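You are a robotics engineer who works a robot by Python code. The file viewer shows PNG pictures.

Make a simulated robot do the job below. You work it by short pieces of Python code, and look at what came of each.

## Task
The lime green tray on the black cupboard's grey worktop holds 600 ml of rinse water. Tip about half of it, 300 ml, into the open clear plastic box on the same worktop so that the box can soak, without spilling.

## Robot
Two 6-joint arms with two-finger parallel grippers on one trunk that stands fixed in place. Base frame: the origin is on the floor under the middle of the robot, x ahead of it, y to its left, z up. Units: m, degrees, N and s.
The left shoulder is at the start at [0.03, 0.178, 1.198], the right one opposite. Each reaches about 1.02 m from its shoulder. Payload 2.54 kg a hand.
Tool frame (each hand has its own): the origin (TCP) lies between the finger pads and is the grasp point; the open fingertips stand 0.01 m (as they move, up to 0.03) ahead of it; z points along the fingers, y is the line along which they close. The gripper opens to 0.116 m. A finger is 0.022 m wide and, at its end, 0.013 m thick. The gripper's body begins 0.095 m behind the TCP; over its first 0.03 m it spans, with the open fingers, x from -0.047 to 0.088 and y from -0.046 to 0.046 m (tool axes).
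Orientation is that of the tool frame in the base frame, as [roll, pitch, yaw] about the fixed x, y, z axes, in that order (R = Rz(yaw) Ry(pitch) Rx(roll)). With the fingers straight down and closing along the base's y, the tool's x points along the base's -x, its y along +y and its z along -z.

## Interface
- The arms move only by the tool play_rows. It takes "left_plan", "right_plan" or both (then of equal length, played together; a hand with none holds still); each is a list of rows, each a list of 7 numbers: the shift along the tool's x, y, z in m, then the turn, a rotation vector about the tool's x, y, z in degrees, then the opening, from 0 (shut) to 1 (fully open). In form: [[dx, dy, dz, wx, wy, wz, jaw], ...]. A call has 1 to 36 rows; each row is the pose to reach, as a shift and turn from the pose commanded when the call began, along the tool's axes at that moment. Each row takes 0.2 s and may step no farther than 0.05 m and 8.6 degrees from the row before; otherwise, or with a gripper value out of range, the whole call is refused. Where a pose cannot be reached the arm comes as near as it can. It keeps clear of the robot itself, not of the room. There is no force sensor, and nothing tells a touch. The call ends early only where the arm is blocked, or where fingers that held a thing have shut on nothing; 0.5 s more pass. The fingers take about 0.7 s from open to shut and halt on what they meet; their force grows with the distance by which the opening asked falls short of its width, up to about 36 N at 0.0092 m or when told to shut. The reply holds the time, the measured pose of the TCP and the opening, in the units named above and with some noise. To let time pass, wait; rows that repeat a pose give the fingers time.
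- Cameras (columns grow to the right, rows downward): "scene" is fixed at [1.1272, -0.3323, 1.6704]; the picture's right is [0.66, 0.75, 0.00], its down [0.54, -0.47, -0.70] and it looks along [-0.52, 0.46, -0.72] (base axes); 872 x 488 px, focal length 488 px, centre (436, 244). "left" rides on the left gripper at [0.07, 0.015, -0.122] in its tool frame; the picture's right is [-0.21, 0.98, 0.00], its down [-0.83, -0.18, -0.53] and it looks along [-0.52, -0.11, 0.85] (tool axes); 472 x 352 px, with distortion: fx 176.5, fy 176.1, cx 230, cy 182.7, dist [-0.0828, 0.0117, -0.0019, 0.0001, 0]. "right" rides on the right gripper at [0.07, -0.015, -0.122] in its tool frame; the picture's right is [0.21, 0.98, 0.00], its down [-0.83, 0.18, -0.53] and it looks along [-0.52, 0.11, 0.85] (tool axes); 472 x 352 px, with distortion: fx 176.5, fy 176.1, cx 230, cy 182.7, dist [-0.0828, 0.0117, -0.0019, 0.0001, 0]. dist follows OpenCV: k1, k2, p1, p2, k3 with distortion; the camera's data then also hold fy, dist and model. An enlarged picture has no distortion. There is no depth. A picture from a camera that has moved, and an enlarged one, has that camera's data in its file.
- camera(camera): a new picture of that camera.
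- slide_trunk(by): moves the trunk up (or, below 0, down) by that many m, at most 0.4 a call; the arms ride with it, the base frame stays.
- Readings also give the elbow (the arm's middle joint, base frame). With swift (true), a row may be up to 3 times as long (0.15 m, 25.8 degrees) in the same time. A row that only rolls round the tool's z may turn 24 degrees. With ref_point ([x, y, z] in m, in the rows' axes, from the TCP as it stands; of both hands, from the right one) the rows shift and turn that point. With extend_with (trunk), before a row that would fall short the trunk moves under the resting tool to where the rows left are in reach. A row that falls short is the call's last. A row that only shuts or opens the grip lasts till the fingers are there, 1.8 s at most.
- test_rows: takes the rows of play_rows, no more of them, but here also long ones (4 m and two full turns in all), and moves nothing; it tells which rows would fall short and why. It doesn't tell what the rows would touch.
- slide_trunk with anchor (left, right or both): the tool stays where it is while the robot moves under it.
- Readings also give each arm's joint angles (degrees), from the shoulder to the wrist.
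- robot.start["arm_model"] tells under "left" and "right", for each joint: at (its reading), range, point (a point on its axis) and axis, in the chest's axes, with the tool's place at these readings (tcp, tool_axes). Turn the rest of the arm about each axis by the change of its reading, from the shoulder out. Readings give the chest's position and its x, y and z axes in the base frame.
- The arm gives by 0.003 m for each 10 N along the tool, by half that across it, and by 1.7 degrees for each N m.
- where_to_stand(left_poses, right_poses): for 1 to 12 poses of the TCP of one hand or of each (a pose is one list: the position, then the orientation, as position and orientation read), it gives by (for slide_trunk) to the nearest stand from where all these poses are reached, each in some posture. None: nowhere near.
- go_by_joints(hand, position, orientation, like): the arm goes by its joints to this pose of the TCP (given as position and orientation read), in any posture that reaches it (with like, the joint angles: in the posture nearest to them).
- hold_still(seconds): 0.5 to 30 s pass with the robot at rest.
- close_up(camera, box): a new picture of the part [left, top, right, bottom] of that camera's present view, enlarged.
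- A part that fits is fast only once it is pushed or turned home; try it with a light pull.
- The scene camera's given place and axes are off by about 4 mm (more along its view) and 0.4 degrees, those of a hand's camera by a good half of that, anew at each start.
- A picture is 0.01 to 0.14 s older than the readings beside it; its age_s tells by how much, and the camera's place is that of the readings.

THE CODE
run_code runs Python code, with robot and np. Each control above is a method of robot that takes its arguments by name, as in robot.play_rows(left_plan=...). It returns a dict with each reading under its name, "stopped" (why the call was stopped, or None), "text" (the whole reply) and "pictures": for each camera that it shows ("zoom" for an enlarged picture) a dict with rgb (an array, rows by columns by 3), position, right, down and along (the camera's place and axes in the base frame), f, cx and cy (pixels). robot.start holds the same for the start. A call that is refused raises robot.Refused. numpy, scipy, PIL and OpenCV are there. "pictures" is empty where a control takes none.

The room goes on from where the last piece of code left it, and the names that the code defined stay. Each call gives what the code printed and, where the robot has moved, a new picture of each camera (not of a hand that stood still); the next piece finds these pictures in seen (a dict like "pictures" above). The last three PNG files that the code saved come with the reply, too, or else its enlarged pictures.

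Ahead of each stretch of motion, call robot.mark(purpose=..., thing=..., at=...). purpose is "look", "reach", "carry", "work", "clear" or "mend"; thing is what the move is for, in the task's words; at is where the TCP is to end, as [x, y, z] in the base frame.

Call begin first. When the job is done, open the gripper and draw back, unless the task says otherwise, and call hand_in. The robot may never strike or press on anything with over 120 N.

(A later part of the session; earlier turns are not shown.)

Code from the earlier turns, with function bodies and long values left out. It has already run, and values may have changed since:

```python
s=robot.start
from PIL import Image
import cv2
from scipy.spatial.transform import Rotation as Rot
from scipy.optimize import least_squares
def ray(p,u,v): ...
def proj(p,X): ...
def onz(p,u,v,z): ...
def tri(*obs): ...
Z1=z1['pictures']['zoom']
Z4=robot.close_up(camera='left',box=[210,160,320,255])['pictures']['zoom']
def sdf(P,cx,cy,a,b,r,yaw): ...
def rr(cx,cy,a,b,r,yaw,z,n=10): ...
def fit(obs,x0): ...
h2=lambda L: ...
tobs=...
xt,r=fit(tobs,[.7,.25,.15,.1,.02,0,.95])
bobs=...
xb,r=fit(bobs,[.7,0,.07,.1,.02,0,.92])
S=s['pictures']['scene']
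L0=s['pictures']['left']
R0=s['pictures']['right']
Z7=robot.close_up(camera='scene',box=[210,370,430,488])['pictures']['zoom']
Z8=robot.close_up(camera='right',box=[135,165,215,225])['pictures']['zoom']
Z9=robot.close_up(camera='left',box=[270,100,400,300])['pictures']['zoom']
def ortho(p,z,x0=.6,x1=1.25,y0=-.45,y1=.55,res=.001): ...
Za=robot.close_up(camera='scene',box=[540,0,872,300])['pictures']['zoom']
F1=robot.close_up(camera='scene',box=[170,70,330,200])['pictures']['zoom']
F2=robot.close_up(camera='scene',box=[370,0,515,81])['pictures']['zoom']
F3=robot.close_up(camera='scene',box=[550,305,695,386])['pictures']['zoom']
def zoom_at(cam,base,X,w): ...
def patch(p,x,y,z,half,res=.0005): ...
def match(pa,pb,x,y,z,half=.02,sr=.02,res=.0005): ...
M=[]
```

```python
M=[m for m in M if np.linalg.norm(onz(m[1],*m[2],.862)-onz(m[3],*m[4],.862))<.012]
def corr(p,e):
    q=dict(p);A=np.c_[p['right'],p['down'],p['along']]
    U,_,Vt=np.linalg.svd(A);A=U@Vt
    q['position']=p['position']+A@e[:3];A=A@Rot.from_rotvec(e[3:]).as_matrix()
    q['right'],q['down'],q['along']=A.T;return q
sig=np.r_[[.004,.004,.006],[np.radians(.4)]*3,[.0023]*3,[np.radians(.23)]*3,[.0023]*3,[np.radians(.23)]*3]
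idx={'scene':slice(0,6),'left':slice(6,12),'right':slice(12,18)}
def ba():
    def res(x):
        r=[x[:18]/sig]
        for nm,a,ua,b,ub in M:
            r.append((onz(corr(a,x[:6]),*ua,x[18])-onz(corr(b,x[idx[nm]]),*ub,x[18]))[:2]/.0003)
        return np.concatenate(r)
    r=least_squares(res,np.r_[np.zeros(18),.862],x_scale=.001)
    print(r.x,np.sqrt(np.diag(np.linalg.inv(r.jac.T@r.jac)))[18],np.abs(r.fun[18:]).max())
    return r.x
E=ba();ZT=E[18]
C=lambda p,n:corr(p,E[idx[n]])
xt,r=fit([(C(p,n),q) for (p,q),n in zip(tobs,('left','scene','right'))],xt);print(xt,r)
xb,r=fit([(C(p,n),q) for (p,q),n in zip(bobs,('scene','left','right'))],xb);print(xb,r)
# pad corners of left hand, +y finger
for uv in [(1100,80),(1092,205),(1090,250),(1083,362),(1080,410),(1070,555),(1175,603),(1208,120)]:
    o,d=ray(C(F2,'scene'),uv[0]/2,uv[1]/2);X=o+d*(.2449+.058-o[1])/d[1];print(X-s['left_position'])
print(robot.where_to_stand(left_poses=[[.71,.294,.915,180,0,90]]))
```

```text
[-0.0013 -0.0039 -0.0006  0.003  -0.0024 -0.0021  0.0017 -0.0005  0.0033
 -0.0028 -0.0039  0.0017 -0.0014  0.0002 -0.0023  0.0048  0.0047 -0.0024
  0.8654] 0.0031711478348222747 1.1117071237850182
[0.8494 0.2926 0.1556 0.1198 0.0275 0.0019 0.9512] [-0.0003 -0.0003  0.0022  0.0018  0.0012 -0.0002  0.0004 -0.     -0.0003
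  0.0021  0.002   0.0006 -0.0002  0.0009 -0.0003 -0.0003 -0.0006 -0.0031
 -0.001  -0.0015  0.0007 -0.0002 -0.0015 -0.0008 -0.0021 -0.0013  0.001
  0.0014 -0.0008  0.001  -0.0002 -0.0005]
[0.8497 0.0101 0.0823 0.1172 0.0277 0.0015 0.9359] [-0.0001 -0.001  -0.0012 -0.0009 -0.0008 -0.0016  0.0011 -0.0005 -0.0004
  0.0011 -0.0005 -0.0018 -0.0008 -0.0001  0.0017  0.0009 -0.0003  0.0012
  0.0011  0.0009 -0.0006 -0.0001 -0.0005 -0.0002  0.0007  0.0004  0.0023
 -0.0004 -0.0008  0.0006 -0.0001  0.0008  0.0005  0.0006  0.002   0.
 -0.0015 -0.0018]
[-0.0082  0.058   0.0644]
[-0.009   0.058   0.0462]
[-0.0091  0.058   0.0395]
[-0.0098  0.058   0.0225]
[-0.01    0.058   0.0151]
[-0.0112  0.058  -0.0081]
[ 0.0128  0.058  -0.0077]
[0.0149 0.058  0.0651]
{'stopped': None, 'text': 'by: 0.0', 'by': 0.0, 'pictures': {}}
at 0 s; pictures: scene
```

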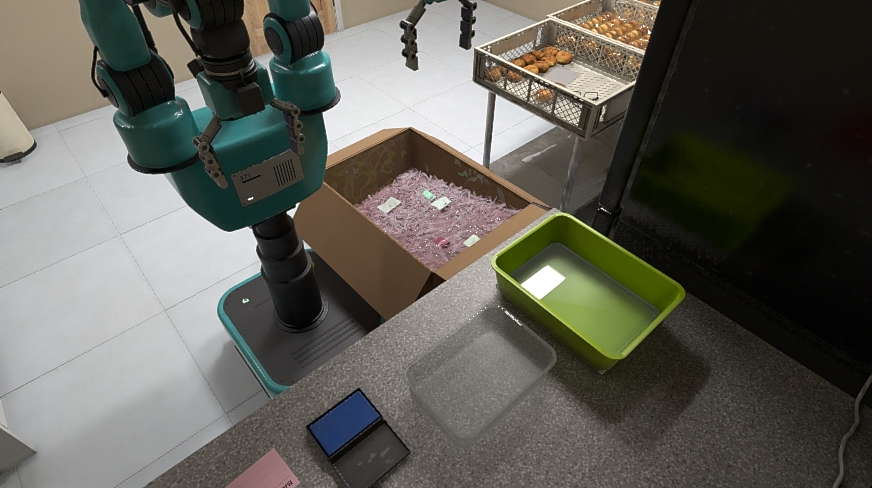

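```python
cZ4=C(Z4,'left');cZ1=C(Z1,'scene')
xi,r=fit([(cZ4,h2([(191,243),(200,217),(228,201),(640,125),(670,121),(700,135),(710,160),(714,555),(708,573),(690,583),(335,631),(310,627),(297,610)])),
(cZ1,[(205,178),(212,162),(352,67),(368,63),(383,67),(645,232),(655,250),(650,262),(510,397),(495,400),(478,395),(212,190)])],xt);print(xi,r)
xw,r=fit([(cZ4,h2([(231,205),(270,360),(307,502),(340,517),(480,496),(625,475),(646,465),(653,445),(646,280),(638,130)])),
(cZ1,[(241,207),(295,166),(342,131),(355,128),(370,133),(480,209),(590,283),(605,298)])],[.85,.29,.14,.105,.015,0,.878]);print(xw,r)
cS=C(S,'scene');cL=C(L0,'left');cR=C(R0,'right')
def bearing(p,u,v):
    o,d=ray(p,u,v);return o[:2],d[:2]/np.linalg.norm(d[:2])
for uv in [(428,335),(530,0),(462,352),(590,0)]:
    o,d=bearing(C(Za,'scene'),*uv);print(uv,[(o+d*(y-o[1])/d[1]) for y in(.5,.55,.6)])
for uv in [(500,206),(800,140),(940,118)]:
    o,d=bearing(C(Z9,'left'),uv[0]/2,uv[1]/2);print(uv,[(o+d*(y-o[1])/d[1]) for y in(.5,.55,.6)])
print('fridge back corner',[onz(C(Z9,'left'),207,283,z) for z in (0,.5,.865)])
G1=robot.close_up(camera='right',box=[330,110,472,300])['pictures']['zoom']
G2=robot.close_up(camera='scene',box=[470,205,615,286])['pictures']['zoom']
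G3=robot.close_up(camera='left',box=[290,70,472,300])['pictures']['zoom']
def show(Z,n,k=2,g=.8):
    H,W=Z['rgb'].shape[:2]
    Image.fromarray(np.clip(255*(Z['rgb']/255.)**g,0,255).astype(np.uint8)).resize((W*k,H*k),Image.LANCZOS).save(n+'.png')
show(G1,'a',2,.5);show(G2,'b');show(G3,'c',2,.5)
```

```text
[0.8493 0.2922 0.1464 0.1111 0.0209 0.0029 0.9516] [ 0.      0.0002  0.0008  0.0005  0.0006  0.0001  0.0009 -0.0002  0.0026
  0.0024 -0.0007  0.0003 -0.0002  0.0002  0.0007 -0.0015 -0.0021 -0.0017
  0.     -0.0011 -0.0003 -0.0016 -0.0009 -0.      0.0009]
[ 0.8501  0.2927  0.1371  0.1003  0.0182 -0.0013  0.8791] [-0.0003  0.0002  0.0001 -0.0001 -0.0002  0.0006  0.001   0.0004  0.0006
  0.0001 -0.0013  0.0001  0.0008  0.0005  0.0001 -0.0009  0.0001 -0.0019]
(428, 335) [array([0.7359, 0.5   ]), array([0.7125, 0.55  ]), array([0.6891, 0.6   ])]
(530, 0) [array([0.7316, 0.5   ]), array([0.708, 0.55 ]), array([0.6843, 0.6   ])]
(462, 352) [array([0.79, 0.5 ]), array([0.7699, 0.55  ]), array([0.7498, 0.6   ])]
(590, 0) [array([0.7895, 0.5   ]), array([0.7694, 0.55  ]), array([0.7492, 0.6   ])]
(500, 206) [array([0.6298, 0.5   ]), array([0.6766, 0.55  ]), array([0.7235, 0.6   ])]
(800, 140) [array([0.5265, 0.5   ]), array([0.5518, 0.55  ]), array([0.577, 0.6  ])]
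(940, 118) [array([0.5085, 0.5   ]), array([0.5299, 0.55  ]), array([0.5514, 0.6   ])]
fridge back corner [array([3.0022, 1.0613, 0.    ]), array([2.0743, 0.7754, 0.5   ]), array([1.397 , 0.5667, 0.865 ])]
at 0 s; pictures: a.png, b.png, c.png
```

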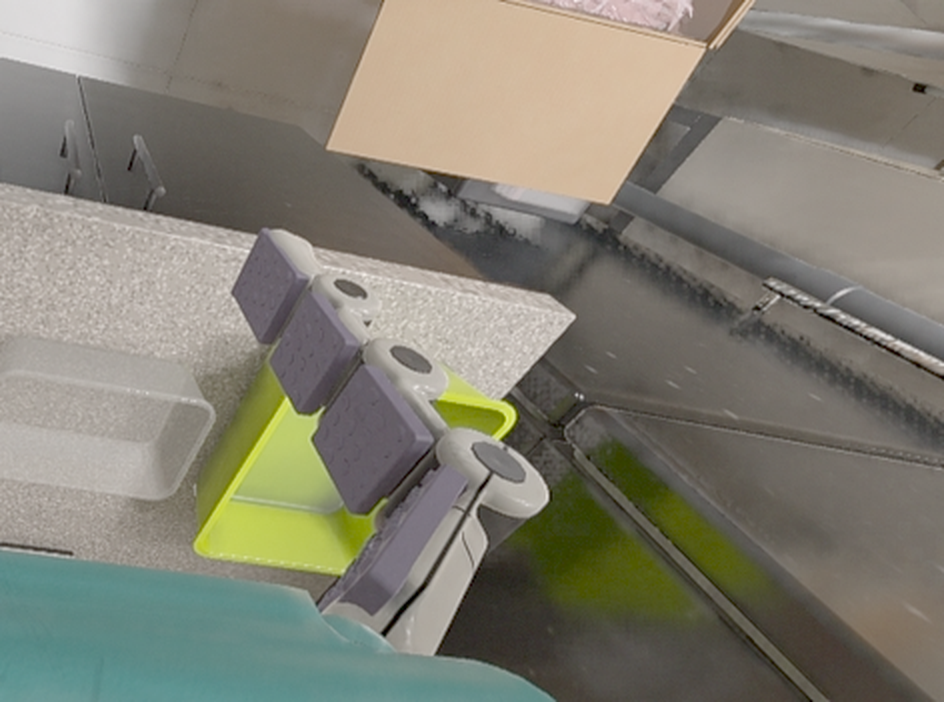

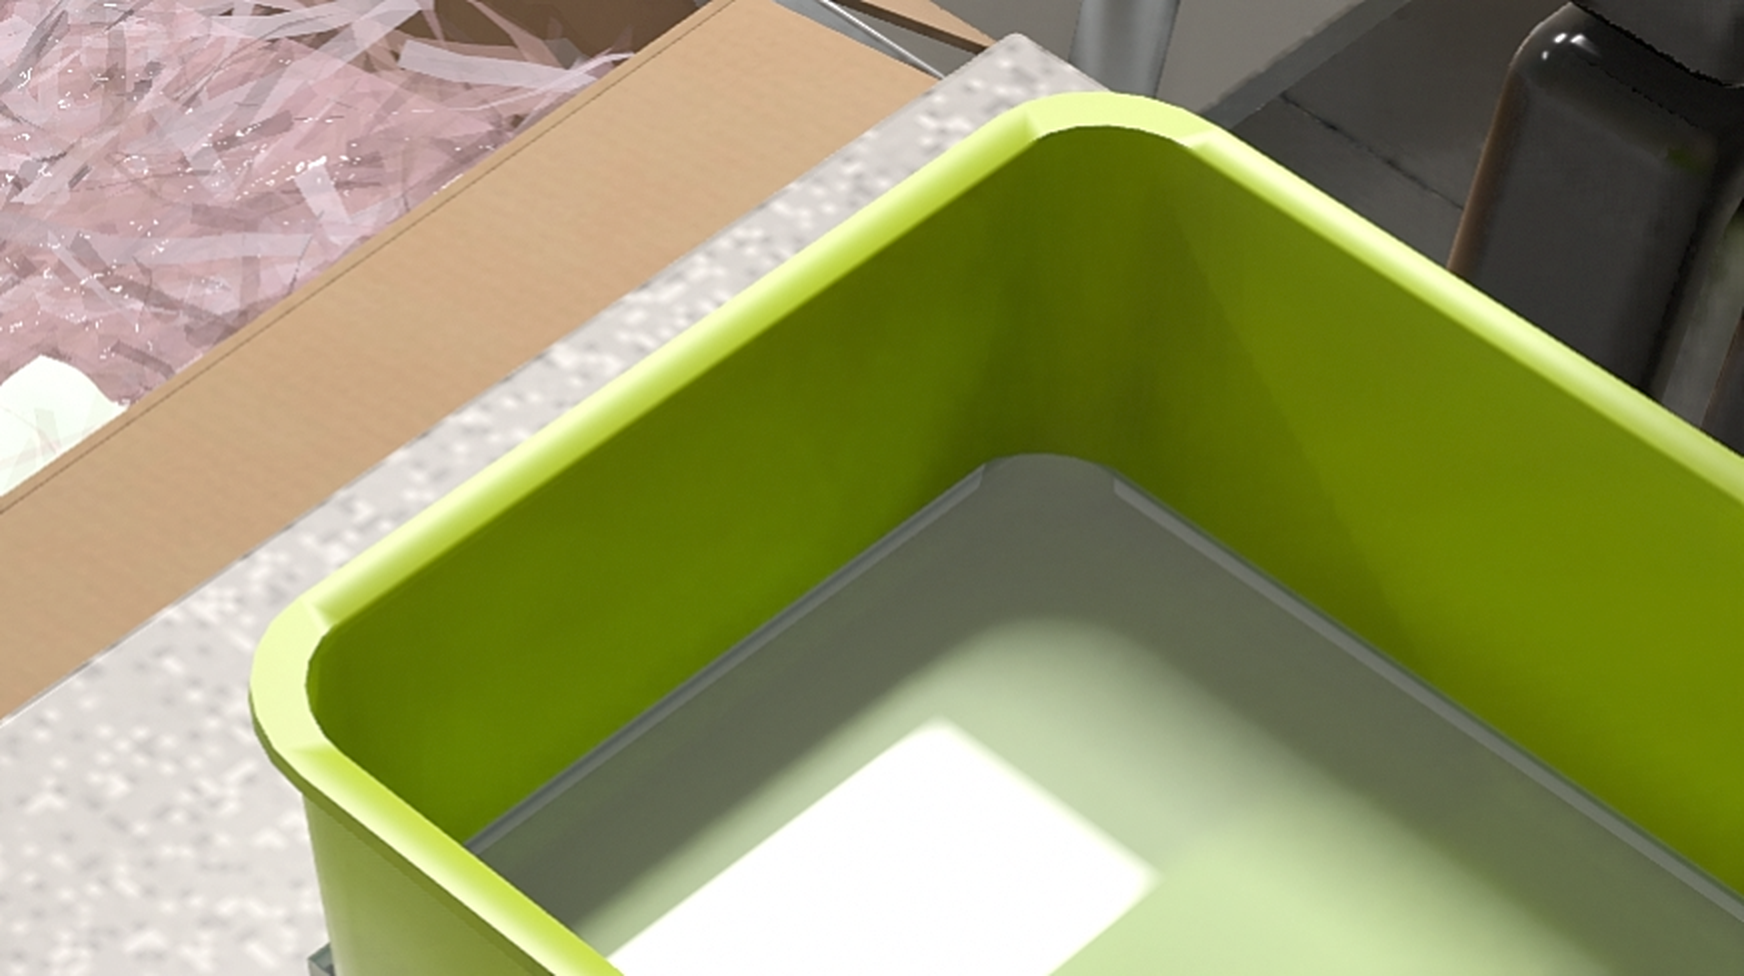

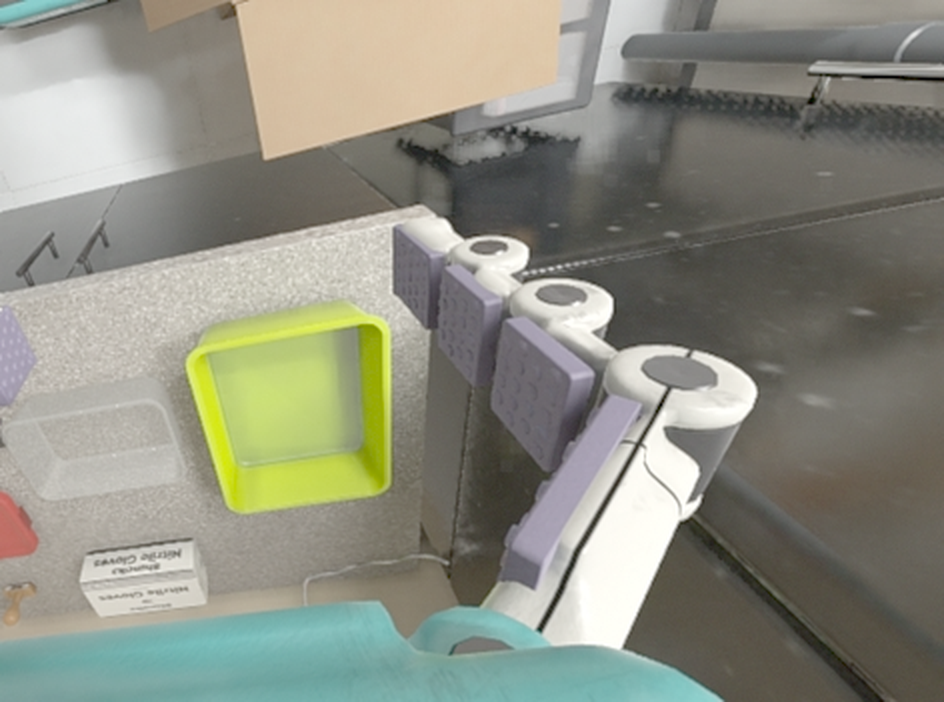

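```python
print('fridge',tri((C(Za,'scene'),435,338),(C(G1,'right'),290,200)),tri((C(Za,'scene'),463,357),(C(G1,'right'),286,229)))
def T(R,p):
    A=np.eye(4);A[:3,:3]=R;A[:3,3]=p;return A
def Ra(ax,d): return Rot.from_euler(ax,d,degrees=True).as_matrix()
def pose_of(r): return T(Ra('xyz',r['left_orientation']),r['left_position'])
def rows(cmd,poses,jaws):
    out=[]
    for P,j in zip(poses,np.broadcast_to(jaws,len(poses))):
        D=np.linalg.inv(cmd)@P
        out.append([*map(float,D[:3,3]),*map(float,Rot.from_matrix(D[:3,:3]).as_rotvec(degrees=True)),float(j)])
    return out
CMD=pose_of(s)
RG=Ra('x',-9)@Ra('y',-22)@np.diag([-1.,1,-1])
GR=T(RG,[.83,.401,.917]);PRE=T(RG,GR[:3,3]-.095*RG[:,2])
TR0=T(np.eye(3),[.8495,.2925,ZT])   # tray frame: middle of its underside
H=.086
LIP=np.array([.143,-.110,H])
def tray_at(lip,roll,pitch,yaw):
    R=Ra('z',yaw)@Ra('y',pitch)@Ra('x',roll);return T(R,np.array(lip)-R@LIP)
G=np.linalg.inv(TR0)@GR
# cavity samples
gx,gy,gz=np.meshgrid(np.arange(-.149,.15,.002),np.arange(-.113,.114,.002),np.arange(.0035,H,.001),indexing='ij')
PT=np.c_[gx.ravel(),gy.ravel(),gz.ravel()]+np.random.default_rng(0).uniform(-.5,.5,(gx.size,3))*[.002,.002,.001]
def half(z): f=(z-.0137)/(H-.0137);return .1371+f*.0096,.1003+f*.0105
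def inside(r):
    a,b=half(PT[:,2]);q=np.abs(PT[:,:2])-np.c_[a-r,b-r]
    return PT[np.linalg.norm(np.maximum(q,0),axis=1)+np.minimum(q.max(1),0)-r<0]
CAV={0:inside(0.),.02:inside(.02)}
def cap(R,r):
    n=R[2];rim=rr(0,0,*half(H),r,0,H,30);return ((CAV[r]@n)<(rim@n).min()).sum()*.004
print('level vol',(CAV[0][:,2]<.0137).sum()*.004)
for pitch in(12,16,20):
    print(pitch,[(ro,round(cap(Ra('y',pitch)@Ra('x',ro),0)),round(cap(Ra('y',pitch)@Ra('x',ro),.02))) for ro in range(15,60,5)])
ps=[PRE,GR,tray_at([.97,.18,1.05],0,0,0)@G,tray_at([.865,.01,1.02],25,16,-10)@G,tray_at([.865,.01,1.0],48,16,-10)@G]
for P in ps:
    w=P[:3,3]-.245*P[:3,2];print(P[:3,3],w,np.linalg.norm(w-[.0293,.178,1.198]))
print(robot.test_rows(left_plan=rows(CMD,ps,.5))['text'])
```

```text
fridge (array([0.7206, 0.558 , 0.8855]), [0.0015, 0.0015]) (array([0.7762, 0.5438, 0.914 ]), [0.0136, 0.0136])
level vol 581.088
12 [(15, 1347, 1471), (20, 967, 1081), (25, 705, 801), (30, 525, 604), (35, 391, 458), (40, 290, 345), (45, 211, 255), (50, 148, 184), (55, 100, 127)]
16 [(15, 990, 1105), (20, 705, 812), (25, 512, 601), (30, 379, 453), (35, 282, 344), (40, 208, 259), (45, 151, 192), (50, 106, 139), (55, 70, 96)]
20 [(15, 764, 863), (20, 542, 637), (25, 393, 474), (30, 291, 358), (35, 216, 273), (40, 159, 206), (45, 115, 153), (50, 80, 111), (55, 53, 77)]
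[0.7944 0.4148 1.004 ] [0.7026 0.4503 1.2284] 0.7269494538439004
[0.83  0.401 0.917] [0.7382 0.4365 1.1414] 0.7567152236879328
[0.8075 0.3985 1.0156] [0.7157 0.434  1.24  ] 0.7338186249303503
[0.7647 0.2435 1.1236] [0.7262 0.1867 1.3588] 0.7152631745715843
[0.7788 0.1996 1.1788] [0.715  0.0657 1.3737] 0.7167543620762661
every row is in reach
at 0 s; pictures: scene
```

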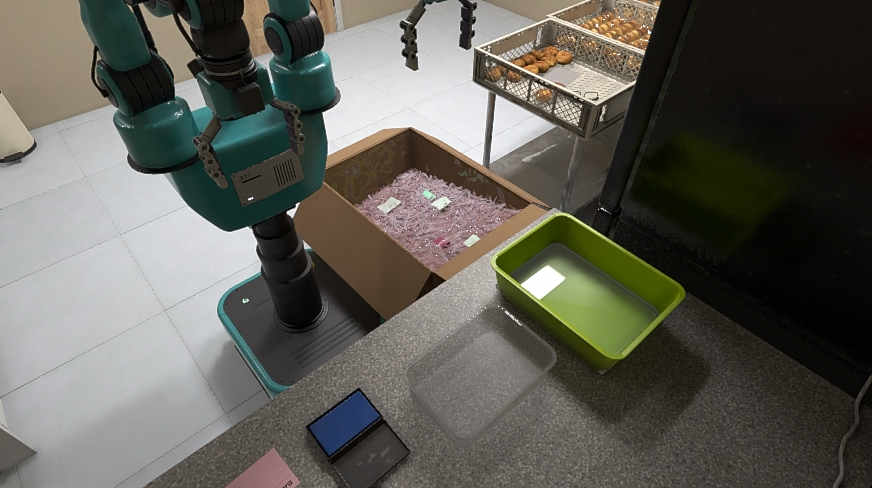

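```python
def mj(t): t=np.clip(t,0,1);return t**3*(10-15*t+6*t*t)
def lerp(A,B,u):
    rv=Rot.from_matrix(A[:3,:3].T@B[:3,:3]).as_rotvec()
    return T(A[:3,:3]@Rot.from_rotvec(rv*u).as_matrix(),A[:3,3]+(B[:3,3]-A[:3,3])*u)
def play(poses,jaws):
    global CMD,last
    last=robot.play_rows(left_plan=rows(CMD,poses,jaws));CMD=poses[-1]
    print(last['text']);D=pose_of(last)
    print('off',D[:3,3]-CMD[:3,3],Rot.from_matrix(D[:3,:3]@CMD[:3,:3].T).as_rotvec(degrees=True));return last
RG=Ra('x',-9)@Ra('y',-24)@np.diag([-1.,1,-1])
GR=T(RG,[.837,.401,.917]);PRE=T(RG,GR[:3,3]-.095*RG[:,2])
n=18;ps=[lerp(CMD,PRE,.5-.5*np.cos(np.pi*(i+1)/n)) for i in range(n)]
jw=[1-.6*min(1,(i+1)/10) for i in range(n)]
t=robot.test_rows(left_plan=rows(CMD,ps+[GR],.4))['text'];print(t)
if 'every row' in t:
    robot.mark(purpose='reach',thing='lime green tray',at=GR[:3,3].tolist())
    play(ps,jw)
```

```text
every row is in reach
t: 4.8
left_position: [0.7961, 0.4149, 1.0053]
left_orientation: [-170.2, 23.5, -176.0]
left_width: 0.0465
left_joint angles: [22.1, 63.5, 0.0, 112.7, 17.5, 71.2, -23.1]
left_elbow: [0.324, 0.2979, 1.3569]
right_position: [0.4704, -0.1259, 1.2135]
right_orientation: [-179.9, 0.0, 180.0]
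right_width: 0.1158
right_joint angles: [-6.8, 3.9, 0.0, 105.9, 0.0, 89.9, 6.8]
right_elbow: [0.0535, -0.176, 1.5503]
left joints allow a turn about the tool's z of: [150.0, -190.0]
trunk travel left (down, up): [-0.246, 0.294]
chest position: [0.0047, 0.0015, 1.1958]
chest axes: [[1.0, 0.0, -0.0032], [0.0, 1.0, -0.0009], [0.0032, 0.0009, 1.0]]
off [-0.0023  0.0003  0.0026] [0.0197 0.1881 0.0302]
at 5 s; pictures: scene, left
```

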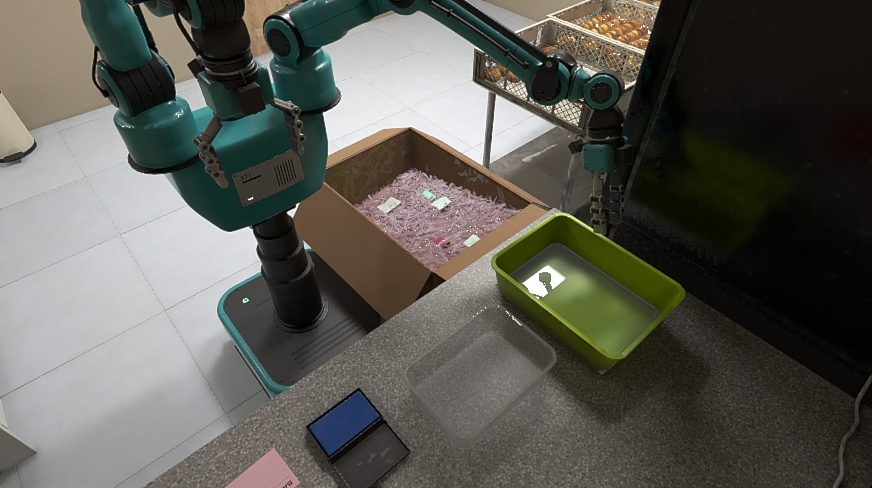

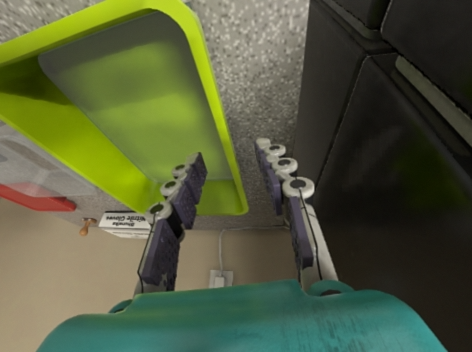

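```python
L1=seen['left'];S1=seen['scene']
for x,y in [(1.1,.45),(1.03,.46)]:
    X=[x,y,ZT];a=zoom_at('scene',S,X,145);b=zoom_at('left',L1,X,70);dx,dy,c=match(a,b,x,y,ZT)
    print(x,y,dx,dy,c)
    if c>.5:M.append(('left',a,proj(a,X)[0],b,proj(b,[x+dx,y+dy,ZT])[0]))
M2=[]
for x,y in [(.71,.43),(.75,.44),(.9,.465),(1.0,.465)]:
    X=[x,y,ZT];b=zoom_at('left',L1,X,110);dx,dy,c=match(Z4,b,x,y,ZT,.012,.012)
    print(x,y,dx,dy,c)
    if c>.5:M2.append((Z4,proj(Z4,X)[0],b,proj(b,[x+dx,y+dy,ZT])[0]))
def ba():
    def res(x):
        r=[x[:18]/sig]
        for nm,a,ua,b,ub in M:
            r.append((onz(corr(a,x[:6]),*ua,x[18])-onz(corr(b,x[idx[nm]]),*ub,x[18]))[:2]/.0006)
        for a,ua,b,ub in M2:
            r.append((onz(corr(a,x[6:12]),*ua,x[18])-onz(corr(b,x[6:12]),*ub,x[18]))[:2]/.0008)
        return np.concatenate(r)
    r=least_squares(res,E,x_scale=.001)
    print(r.x,np.sqrt(np.diag(np.linalg.inv(r.jac.T@r.jac)))[18],np.abs(r.fun[18:]).max())
    return r.x
E=ba();ZT=E[18]
xt,r=fit([(C(p,n),q) for (p,q),n in zip(tobs,('left','scene','right'))],xt);print(xt,np.abs(r).max())
xb,r=fit([(C(p,n),q) for (p,q),n in zip(bobs,('scene','left','right'))],xb);print(xb,np.abs(r).max())
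def overlay(p,curves,n,k=2):
    im=cv2.resize(p['rgb'],None,fx=k,fy=k,interpolation=cv2.INTER_CUBIC)
    for P,col in curves:
        P=np.vstack([np.linspace(a,b,max(2,int(np.linalg.norm(a-b)/.004))) for a,b in zip(P,np.roll(P,-1,0))])
        P=P[(P-p['position'])@p['along']>.03]
        for u,v in (proj(p,P)+.5)*k-.5:
            if abs(u)<5000 and abs(v)<5000: cv2.circle(im,(int(round(u)),int(round(v))),1,col,-1)
    Image.fromarray(im).save(n+'.png')
A1=robot.close_up(camera='left',box=[60,0,340,225])['pictures']['zoom']
A2=robot.close_up(camera='left',box=[0,0,220,170])['pictures']['zoom']
A3=robot.close_up(camera='scene',box=[470,150,710,390])['pictures']['zoom']
overlay(C(A1,'left'),[(rr(*xt),(255,0,0))],'a',3);overlay(C(A2,'left'),[(rr(*xt),(255,0,0))],'b',3);overlay(C(A3,'scene'),[(rr(*xt),(255,0,0))],'c',2)
```

```text
1.1 0.45 -0.007679212480783463 0.002921525254845618 0.37227178
1.03 0.46 -0.0165 -0.02 0.23460981
0.71 0.43 0.00048537950217723835 -0.00933368943631649 0.1368926
0.75 0.44 -0.004046349346637727 -0.006443765390664339 0.9023195
0.9 0.465 0.0024984123861650012 -0.011516926465556026 0.36912724
1.0 0.465 0.005823953688144683 0.010834585845470427 0.25858414
[-0.0025 -0.0044  0.006   0.0052 -0.0037 -0.0016 -0.0001  0.0005  0.0042
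 -0.0026 -0.0061  0.0018  0.0001  0.0005 -0.0017  0.0039  0.0029 -0.0027
  0.8704] 0.002422129599439051 0.6940810308054639
[0.8455 0.2889 0.154  0.1186 0.0271 0.001  0.9552] 0.002660712774745805
[0.846  0.0091 0.0815 0.116  0.0275 0.0022 0.9401] 0.0025379498317865713
at 5 s; pictures: a.png, b.png, c.png
```

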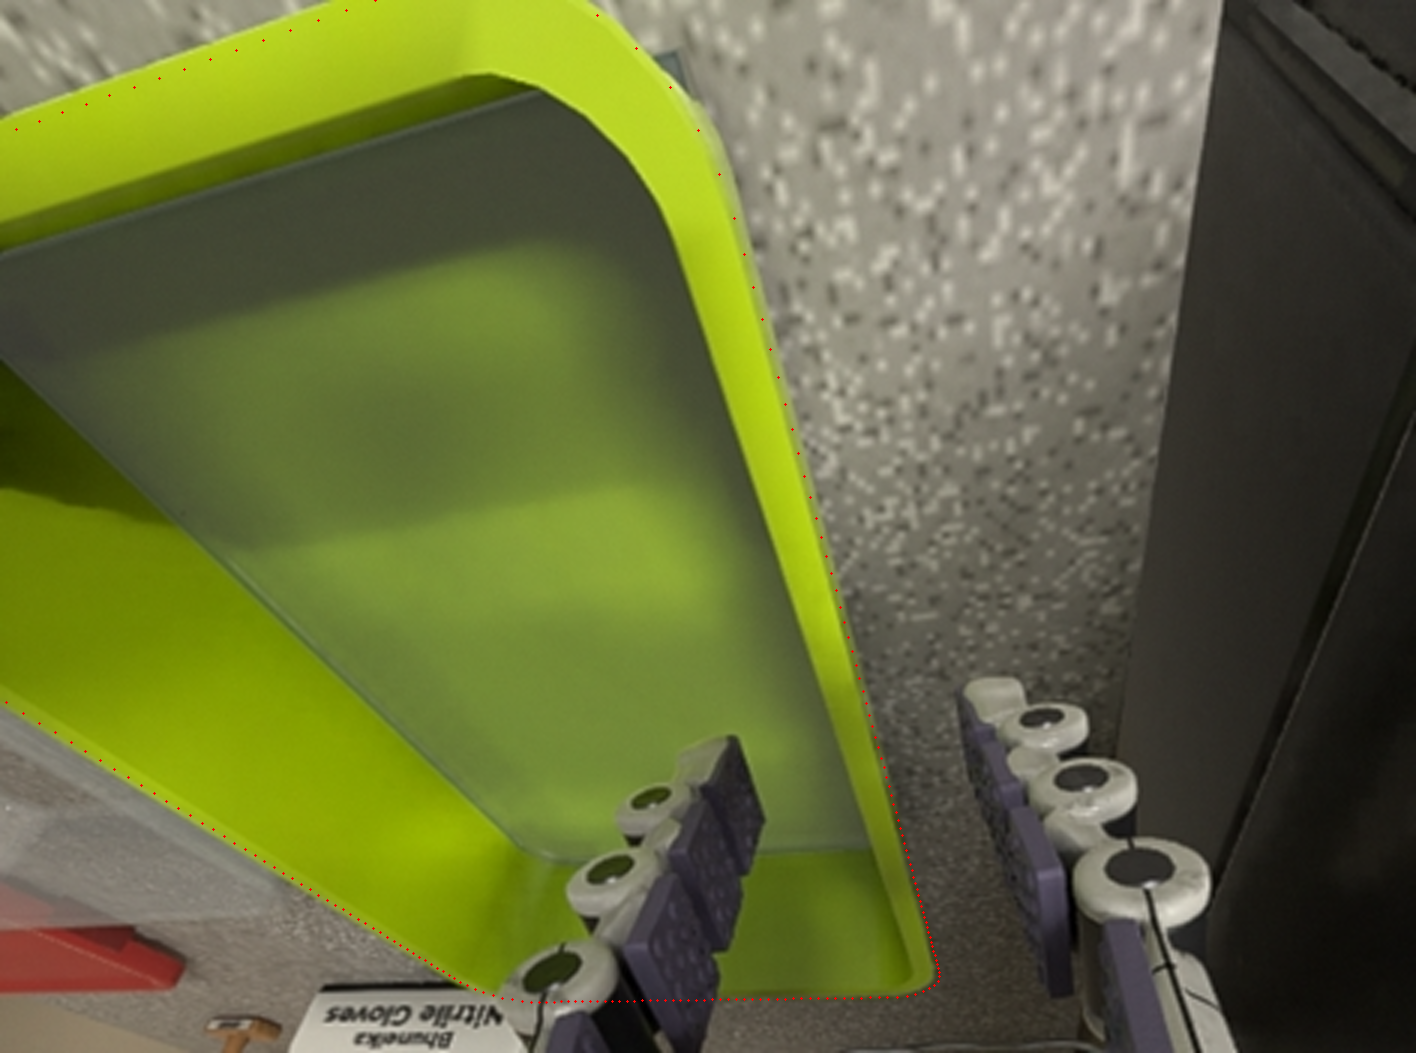

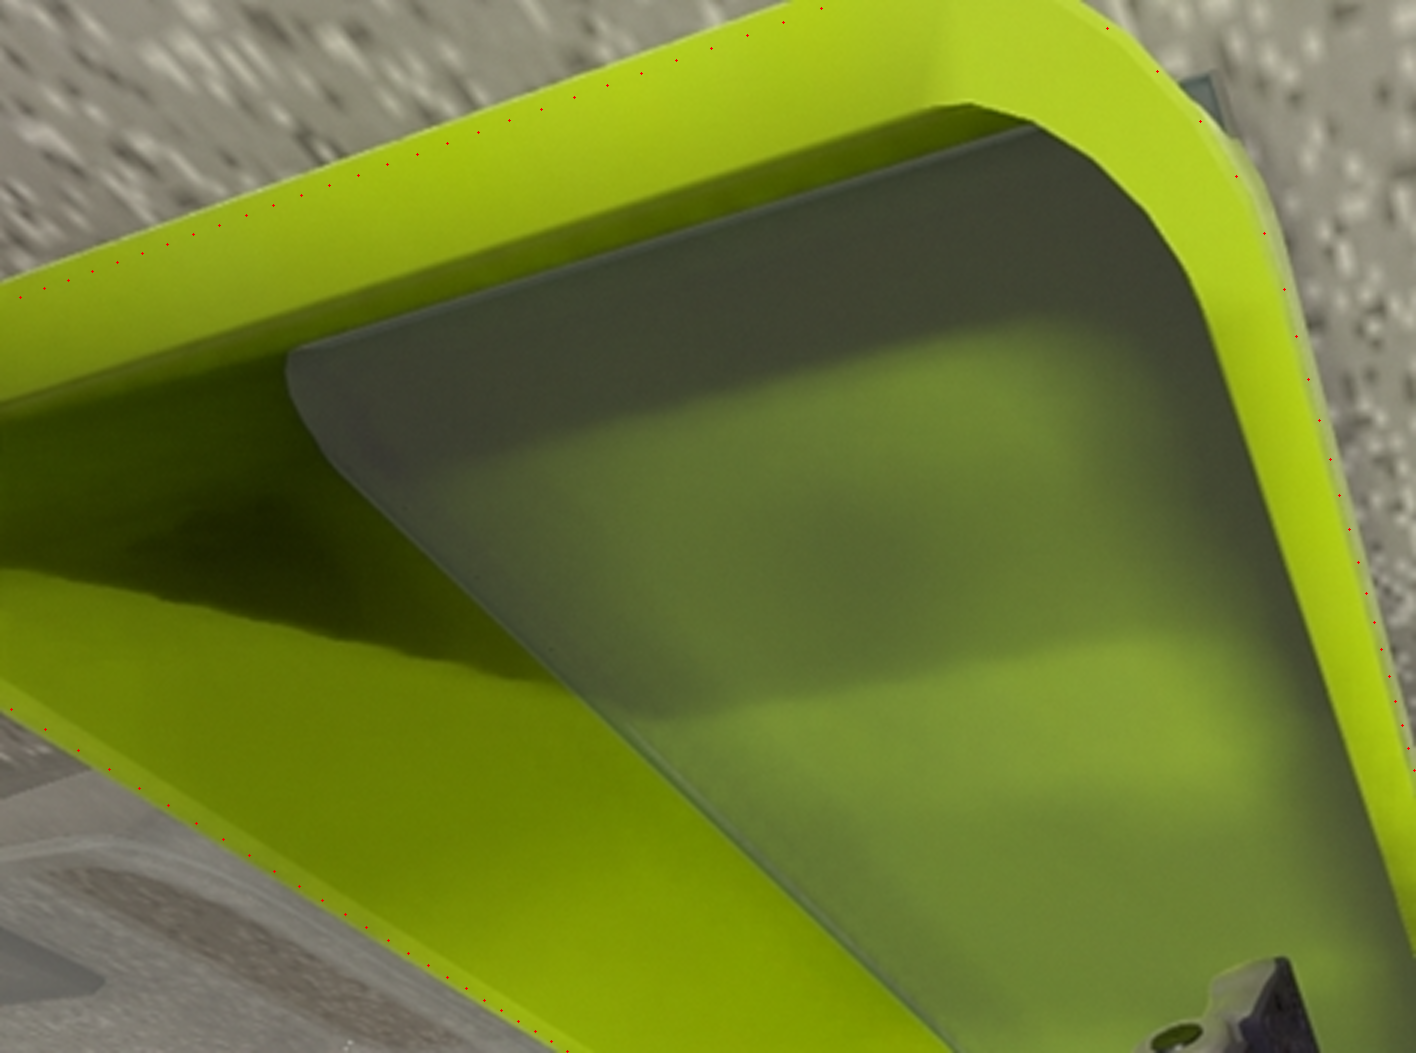

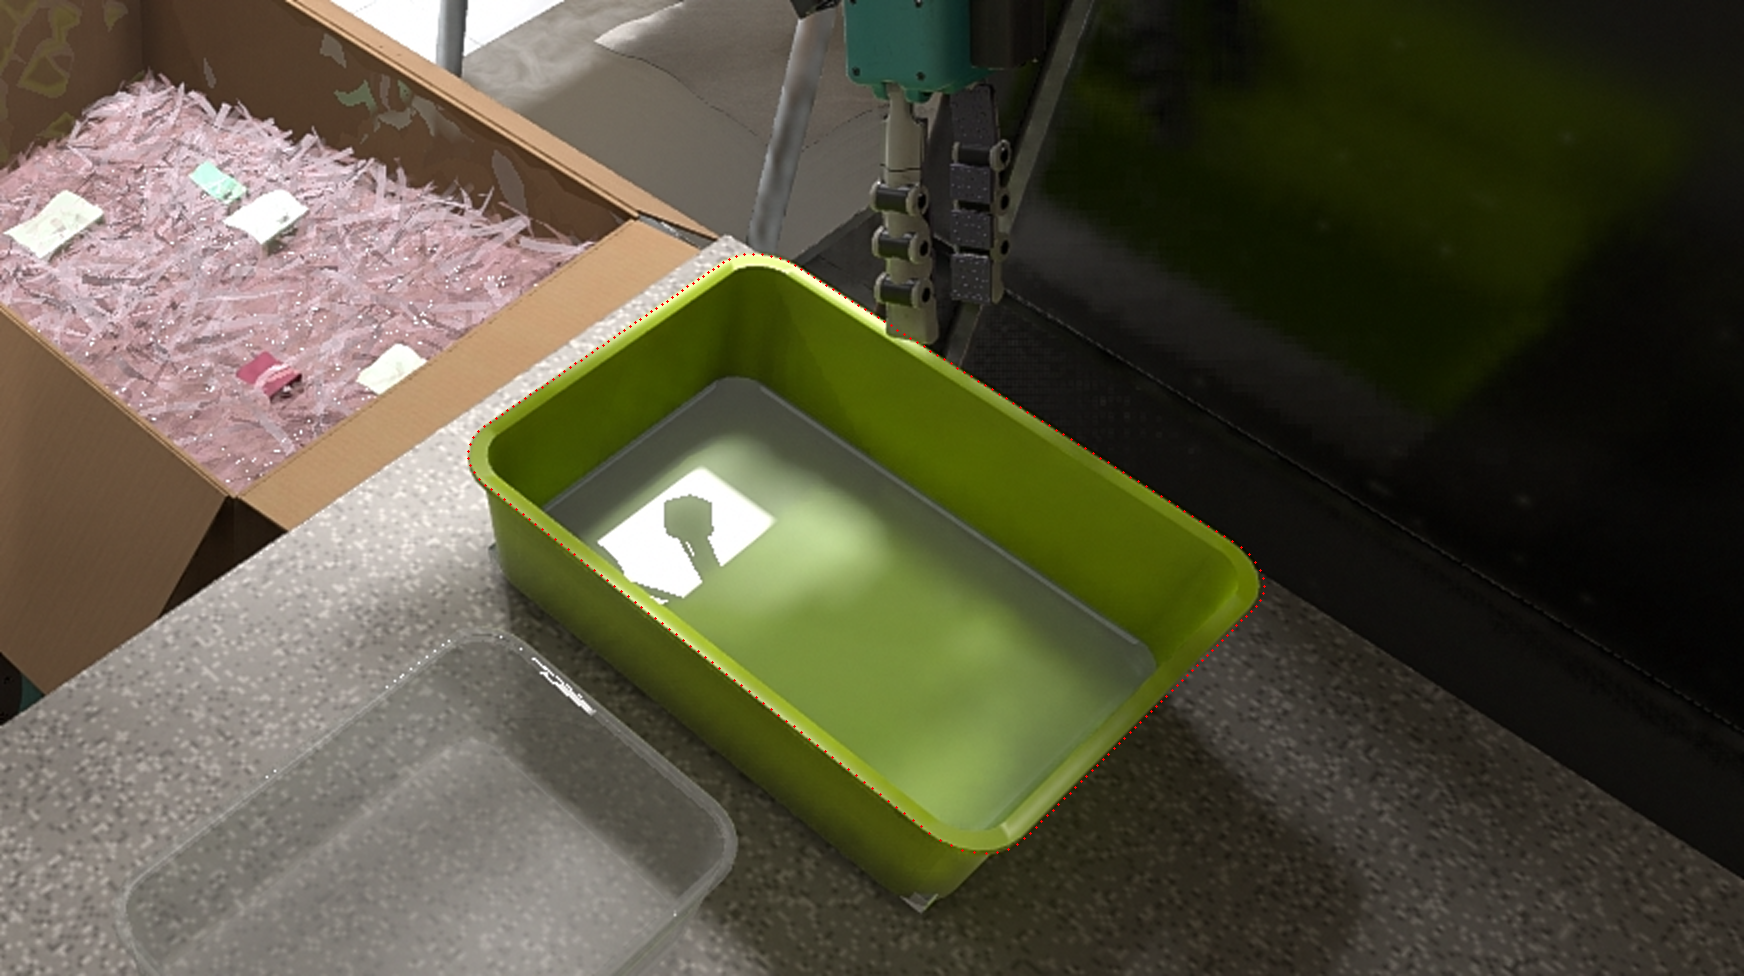

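```python
hk=lambda L,k:[((u+.5)/k-.5,(v+.5)/k-.5) for u,v in L]
iobs=[(Z4,'left',h2([(191,243),(200,217),(228,201),(640,125),(670,121),(700,135),(710,160),(714,555),(335,631),(310,627),(297,610)])),
(A1,'left',hk([(0,222),(460,75),(490,72),(540,87),(585,112),(625,152),(655,195),(672,235),(790,600),(910,970)],3)),
(A2,'left',hk([(0,405),(930,109),(970,103),(1035,123),(1092,157),(1147,210),(1187,272),(1205,315),(1415,955),(0,680)],3)),
(G2,'scene',h2([(307,683),(325,637),(1035,141),(1110,126),(1190,147),(1743,503),(330,745),(620,972)])),
(F3,'scene',h2([(0,38),(660,548),(780,594),(865,572),(1325,115),(1440,2)]))]
wobs=[(Z4,'left',h2([(231,205),(270,360),(307,502),(340,517),(480,496),(625,475),(646,465),(653,445),(646,280),(638,130)])),
(A2,'left',hk([(295,350),(660,237),(1030,127),(288,385),(325,455),(650,762),(955,1050)],3)),
(G2,'scene',h2([(470,847),(985,463),(1045,453),(1110,470),(1743,905)])),
(F3,'scene',h2([(1225,2),(1275,35),(1322,105)]))]
def res(x):
    r=[x[:18]/sig]
    for nm,a,ua,b,ub in M:
        r.append((onz(corr(a,x[:6]),*ua,x[18])-onz(corr(b,x[idx[nm]]),*ub,x[18]))[:2]/.0004)
    for a,ua,b,ub in M2:
        r.append((onz(corr(a,x[6:12]),*ua,x[18])-onz(corr(b,x[6:12]),*ub,x[18]))[:2]/.0008)
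    for obs,q in((iobs,x[22:26]),(wobs,x[26:30])):
        for p,nm,pts in obs:
            pc=corr(p,x[idx[nm]])
            r.append(sdf(np.array([onz(pc,u,v,q[3]) for u,v in pts]),x[19],x[20],q[0],q[1],q[2],x[21])/.0008)
    return np.concatenate(r)
r=least_squares(res,np.r_[E,.845,.289,0,.145,.11,.02,.955,.136,.1,.018,.884],x_scale=.001,loss='soft_l1')
print(r.x,np.abs(r.fun).max(),np.std(r.fun));XF=r.x.copy();E=XF[:19];ZT=E[18]
xt,r=fit([(C(p,n),q) for (p,q),n in zip(tobs,('left','scene','right'))],xt);print(xt,np.abs(r).max())
xb,r=fit([(C(p,n),q) for (p,q),n in zip(bobs,('scene','left','right'))],xb);print(xb,np.abs(r).max())
# fingertip in tool frame
P=pose_of(last);o,d=ray(C(A3,'scene'),951/2,299/2);o=np.linalg.inv(P)@np.r_[o,1];d=P[:3,:3].T@d
print('tip',o[:3]+d*(.0232-o[1])/d[1])
```

```text
[-0.0025 -0.0028  0.0065  0.0052 -0.0027 -0.0003 -0.0004  0.0003  0.008
 -0.0046 -0.0064  0.0028 -0.      0.0015 -0.0005  0.0048  0.0023 -0.0011
  0.8695  0.8467  0.2874 -0.0022  0.1448  0.1097  0.0205  0.9543  0.1342
  0.0986  0.0177  0.8849] 3.459695456663729 0.6539271669230403
[ 0.847   0.2878  0.1539  0.1183  0.0273 -0.0003  0.9542] 0.0029409988257991654
[0.8473 0.0087 0.0814 0.1159 0.0274 0.0009 0.9391] 0.0023299035148883727
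tip [0.0129 0.0232 0.0322]
at 5 s; pictures: none, as the robot has not moved
```

```python
CMD=pose_of(last)
GR=T(RG,[.835,.395,.922])
n=7;ps=[lerp(CMD,GR,.5-.5*np.cos(np.pi*(i+1)/n)) for i in range(n)]+[GR]
jw=[.4,.4,.4,.36,.32,.27,.2,0]
robot.mark(purpose='reach',thing='lime green tray',at=GR[:3,3].tolist())
play(ps,jw)
B1=robot.close_up(camera='scene',box=[470,170,710,390])['pictures']['zoom']
B2=robot.close_up(camera='left',box=[160,110,310,250])['pictures']['zoom']
overlay(C(B1,'scene'),[(rr(*xt),(255,0,0))],'a',2);show(B2,'b')
```

```text
t: 7.2
left_position: [0.836, 0.396, 0.9224]
left_orientation: [-170.5, 23.6, -176.2]
left_width: 0.003
left_joint angles: [19.6, 77.4, 0.0, 113.1, 16.5, 70.2, -20.8]
left_elbow: [0.3524, 0.2949, 1.274]
right_position: [0.4693, -0.1251, 1.2143]
right_orientation: [-179.9, 0.0, 180.0]
right_width: 0.1158
right_joint angles: [-6.8, 3.9, 0.0, 105.9, 0.0, 89.9, 6.8]
right_elbow: [0.0535, -0.176, 1.5503]
left joints allow a turn about the tool's z of: [150.0, -190.0]
trunk travel left (down, up): [-0.246, 0.294]
chest position: [0.0049, 0.0017, 1.1958]
chest axes: [[1.0, 0.0, -0.0035], [0.0, 1.0, -0.0011], [0.0035, 0.0011, 1.0]]
off [0.001  0.001  0.0004] [ 0.301   0.107  -0.0495]
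at 7 s; pictures: scene, left, a.png, b.png
```

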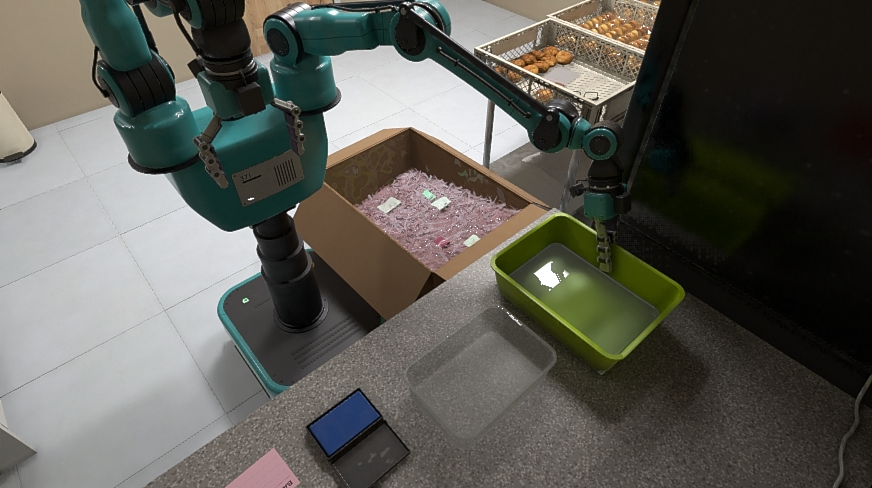

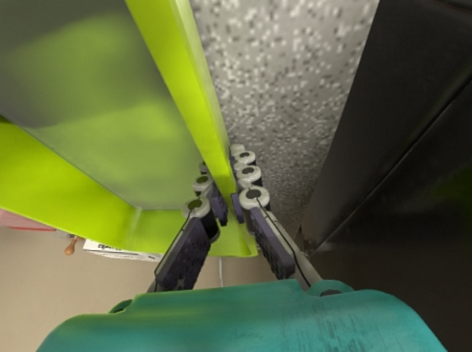

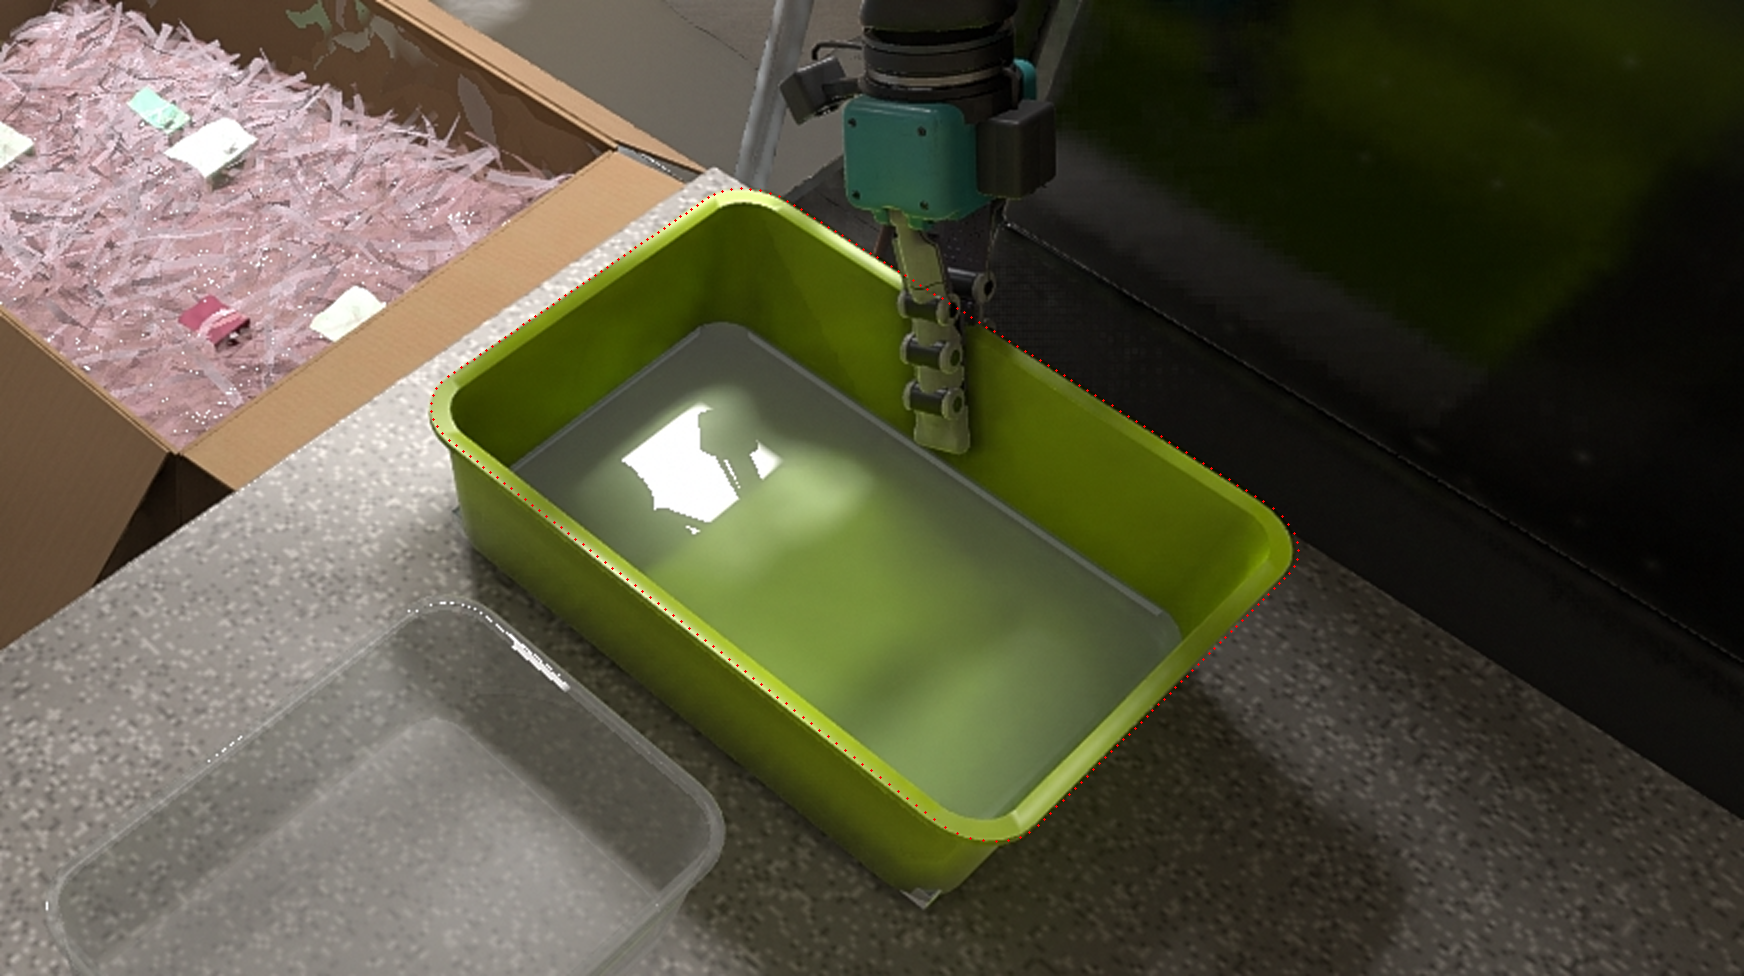

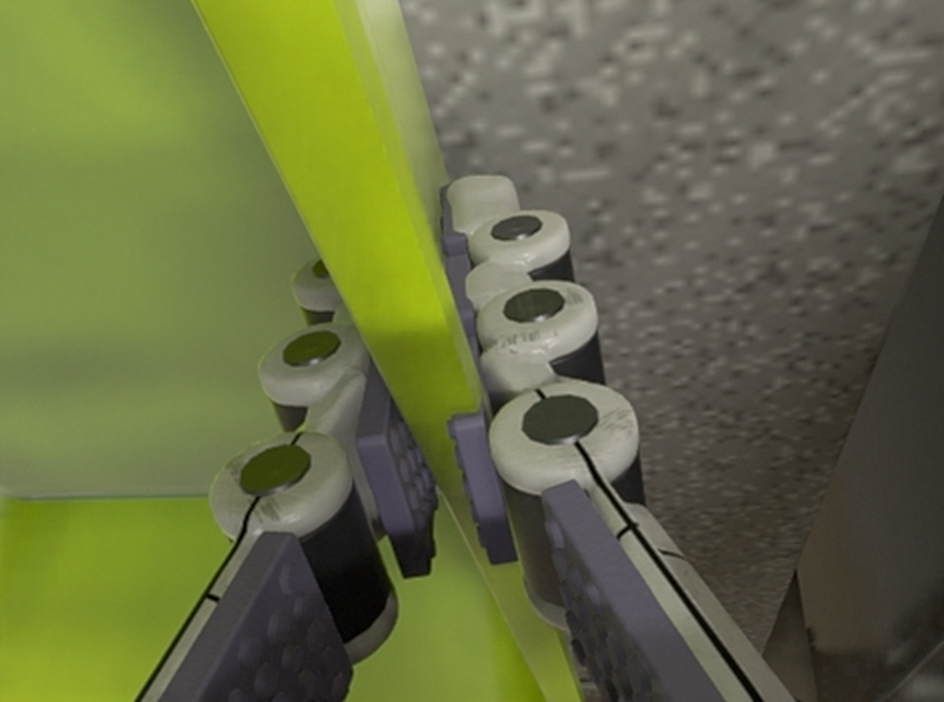

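```python
PG=pose_of(last);LG=seen['left']
TR0=T(np.eye(3),[XF[19],XF[20],ZT]);H=XF[25]-ZT
G=np.linalg.inv(TR0)@PG
UP=CMD.copy();UP[:3,3]+=[0,0,.04]
n=8;ps=[lerp(CMD,UP,.5-.5*np.cos(np.pi*(i+1)/n)) for i in range(n)]
robot.mark(purpose='carry',thing='lime green tray',at=UP[:3,3].tolist())
play(ps,0)
def tf(A,P): return P@A[:3,:3].T+A[:3,3]
RIN=rr(0,0,XF[22],XF[23],XF[24],0,H);ROUT=rr(0,0,XF[22]+.0085,XF[23]+.0085,XF[24]+.0085,0,H)
TR=pose_of(last)@np.linalg.inv(G)
B1=robot.close_up(camera='scene',box=[470,170,720,390])['pictures']['zoom']
B2=robot.close_up(camera='left',box=[0,60,290,280])['pictures']['zoom']
B3=robot.close_up(camera='right',box=[240,195,360,290])['pictures']['zoom']
cv=[(tf(TR,RIN),(255,0,0)),(tf(TR,ROUT),(0,0,255))]
overlay(C(B1,'scene'),cv,'a',2);overlay(C(B2,'left'),cv,'b',2);overlay(C(B3,'right'),cv,'c',2)
```

```text
t: 9.2
left_position: [0.8356, 0.3949, 0.9622]
left_orientation: [-170.2, 24.0, -176.1]
left_width: 0.003
left_joint angles: [19.7, 72.9, 0.0, 110.6, 16.9, 69.9, -21.0]
left_elbow: [0.3486, 0.2917, 1.2997]
right_position: [0.4696, -0.125, 1.2142]
right_orientation: [-179.9, 0.0, 180.0]
right_width: 0.1158
right_joint angles: [-6.8, 3.8, 0.0, 105.8, 0.0, 89.9, 6.8]
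right_elbow: [0.0544, -0.1762, 1.5518]
left joints allow a turn about the tool's z of: [150.0, -190.0]
trunk travel left (down, up): [-0.246, 0.294]
chest position: [0.0045, 0.0014, 1.1968]
chest axes: [[1.0, 0.0, -0.0041], [0.0, 1.0, -0.0012], [0.0041, 0.0012, 1.0]]
off [ 0.0006 -0.0001  0.0002] [ 0.0542 -0.3107 -0.0697]
at 9 s; pictures: scene, left, a.png, b.png, c.png
```

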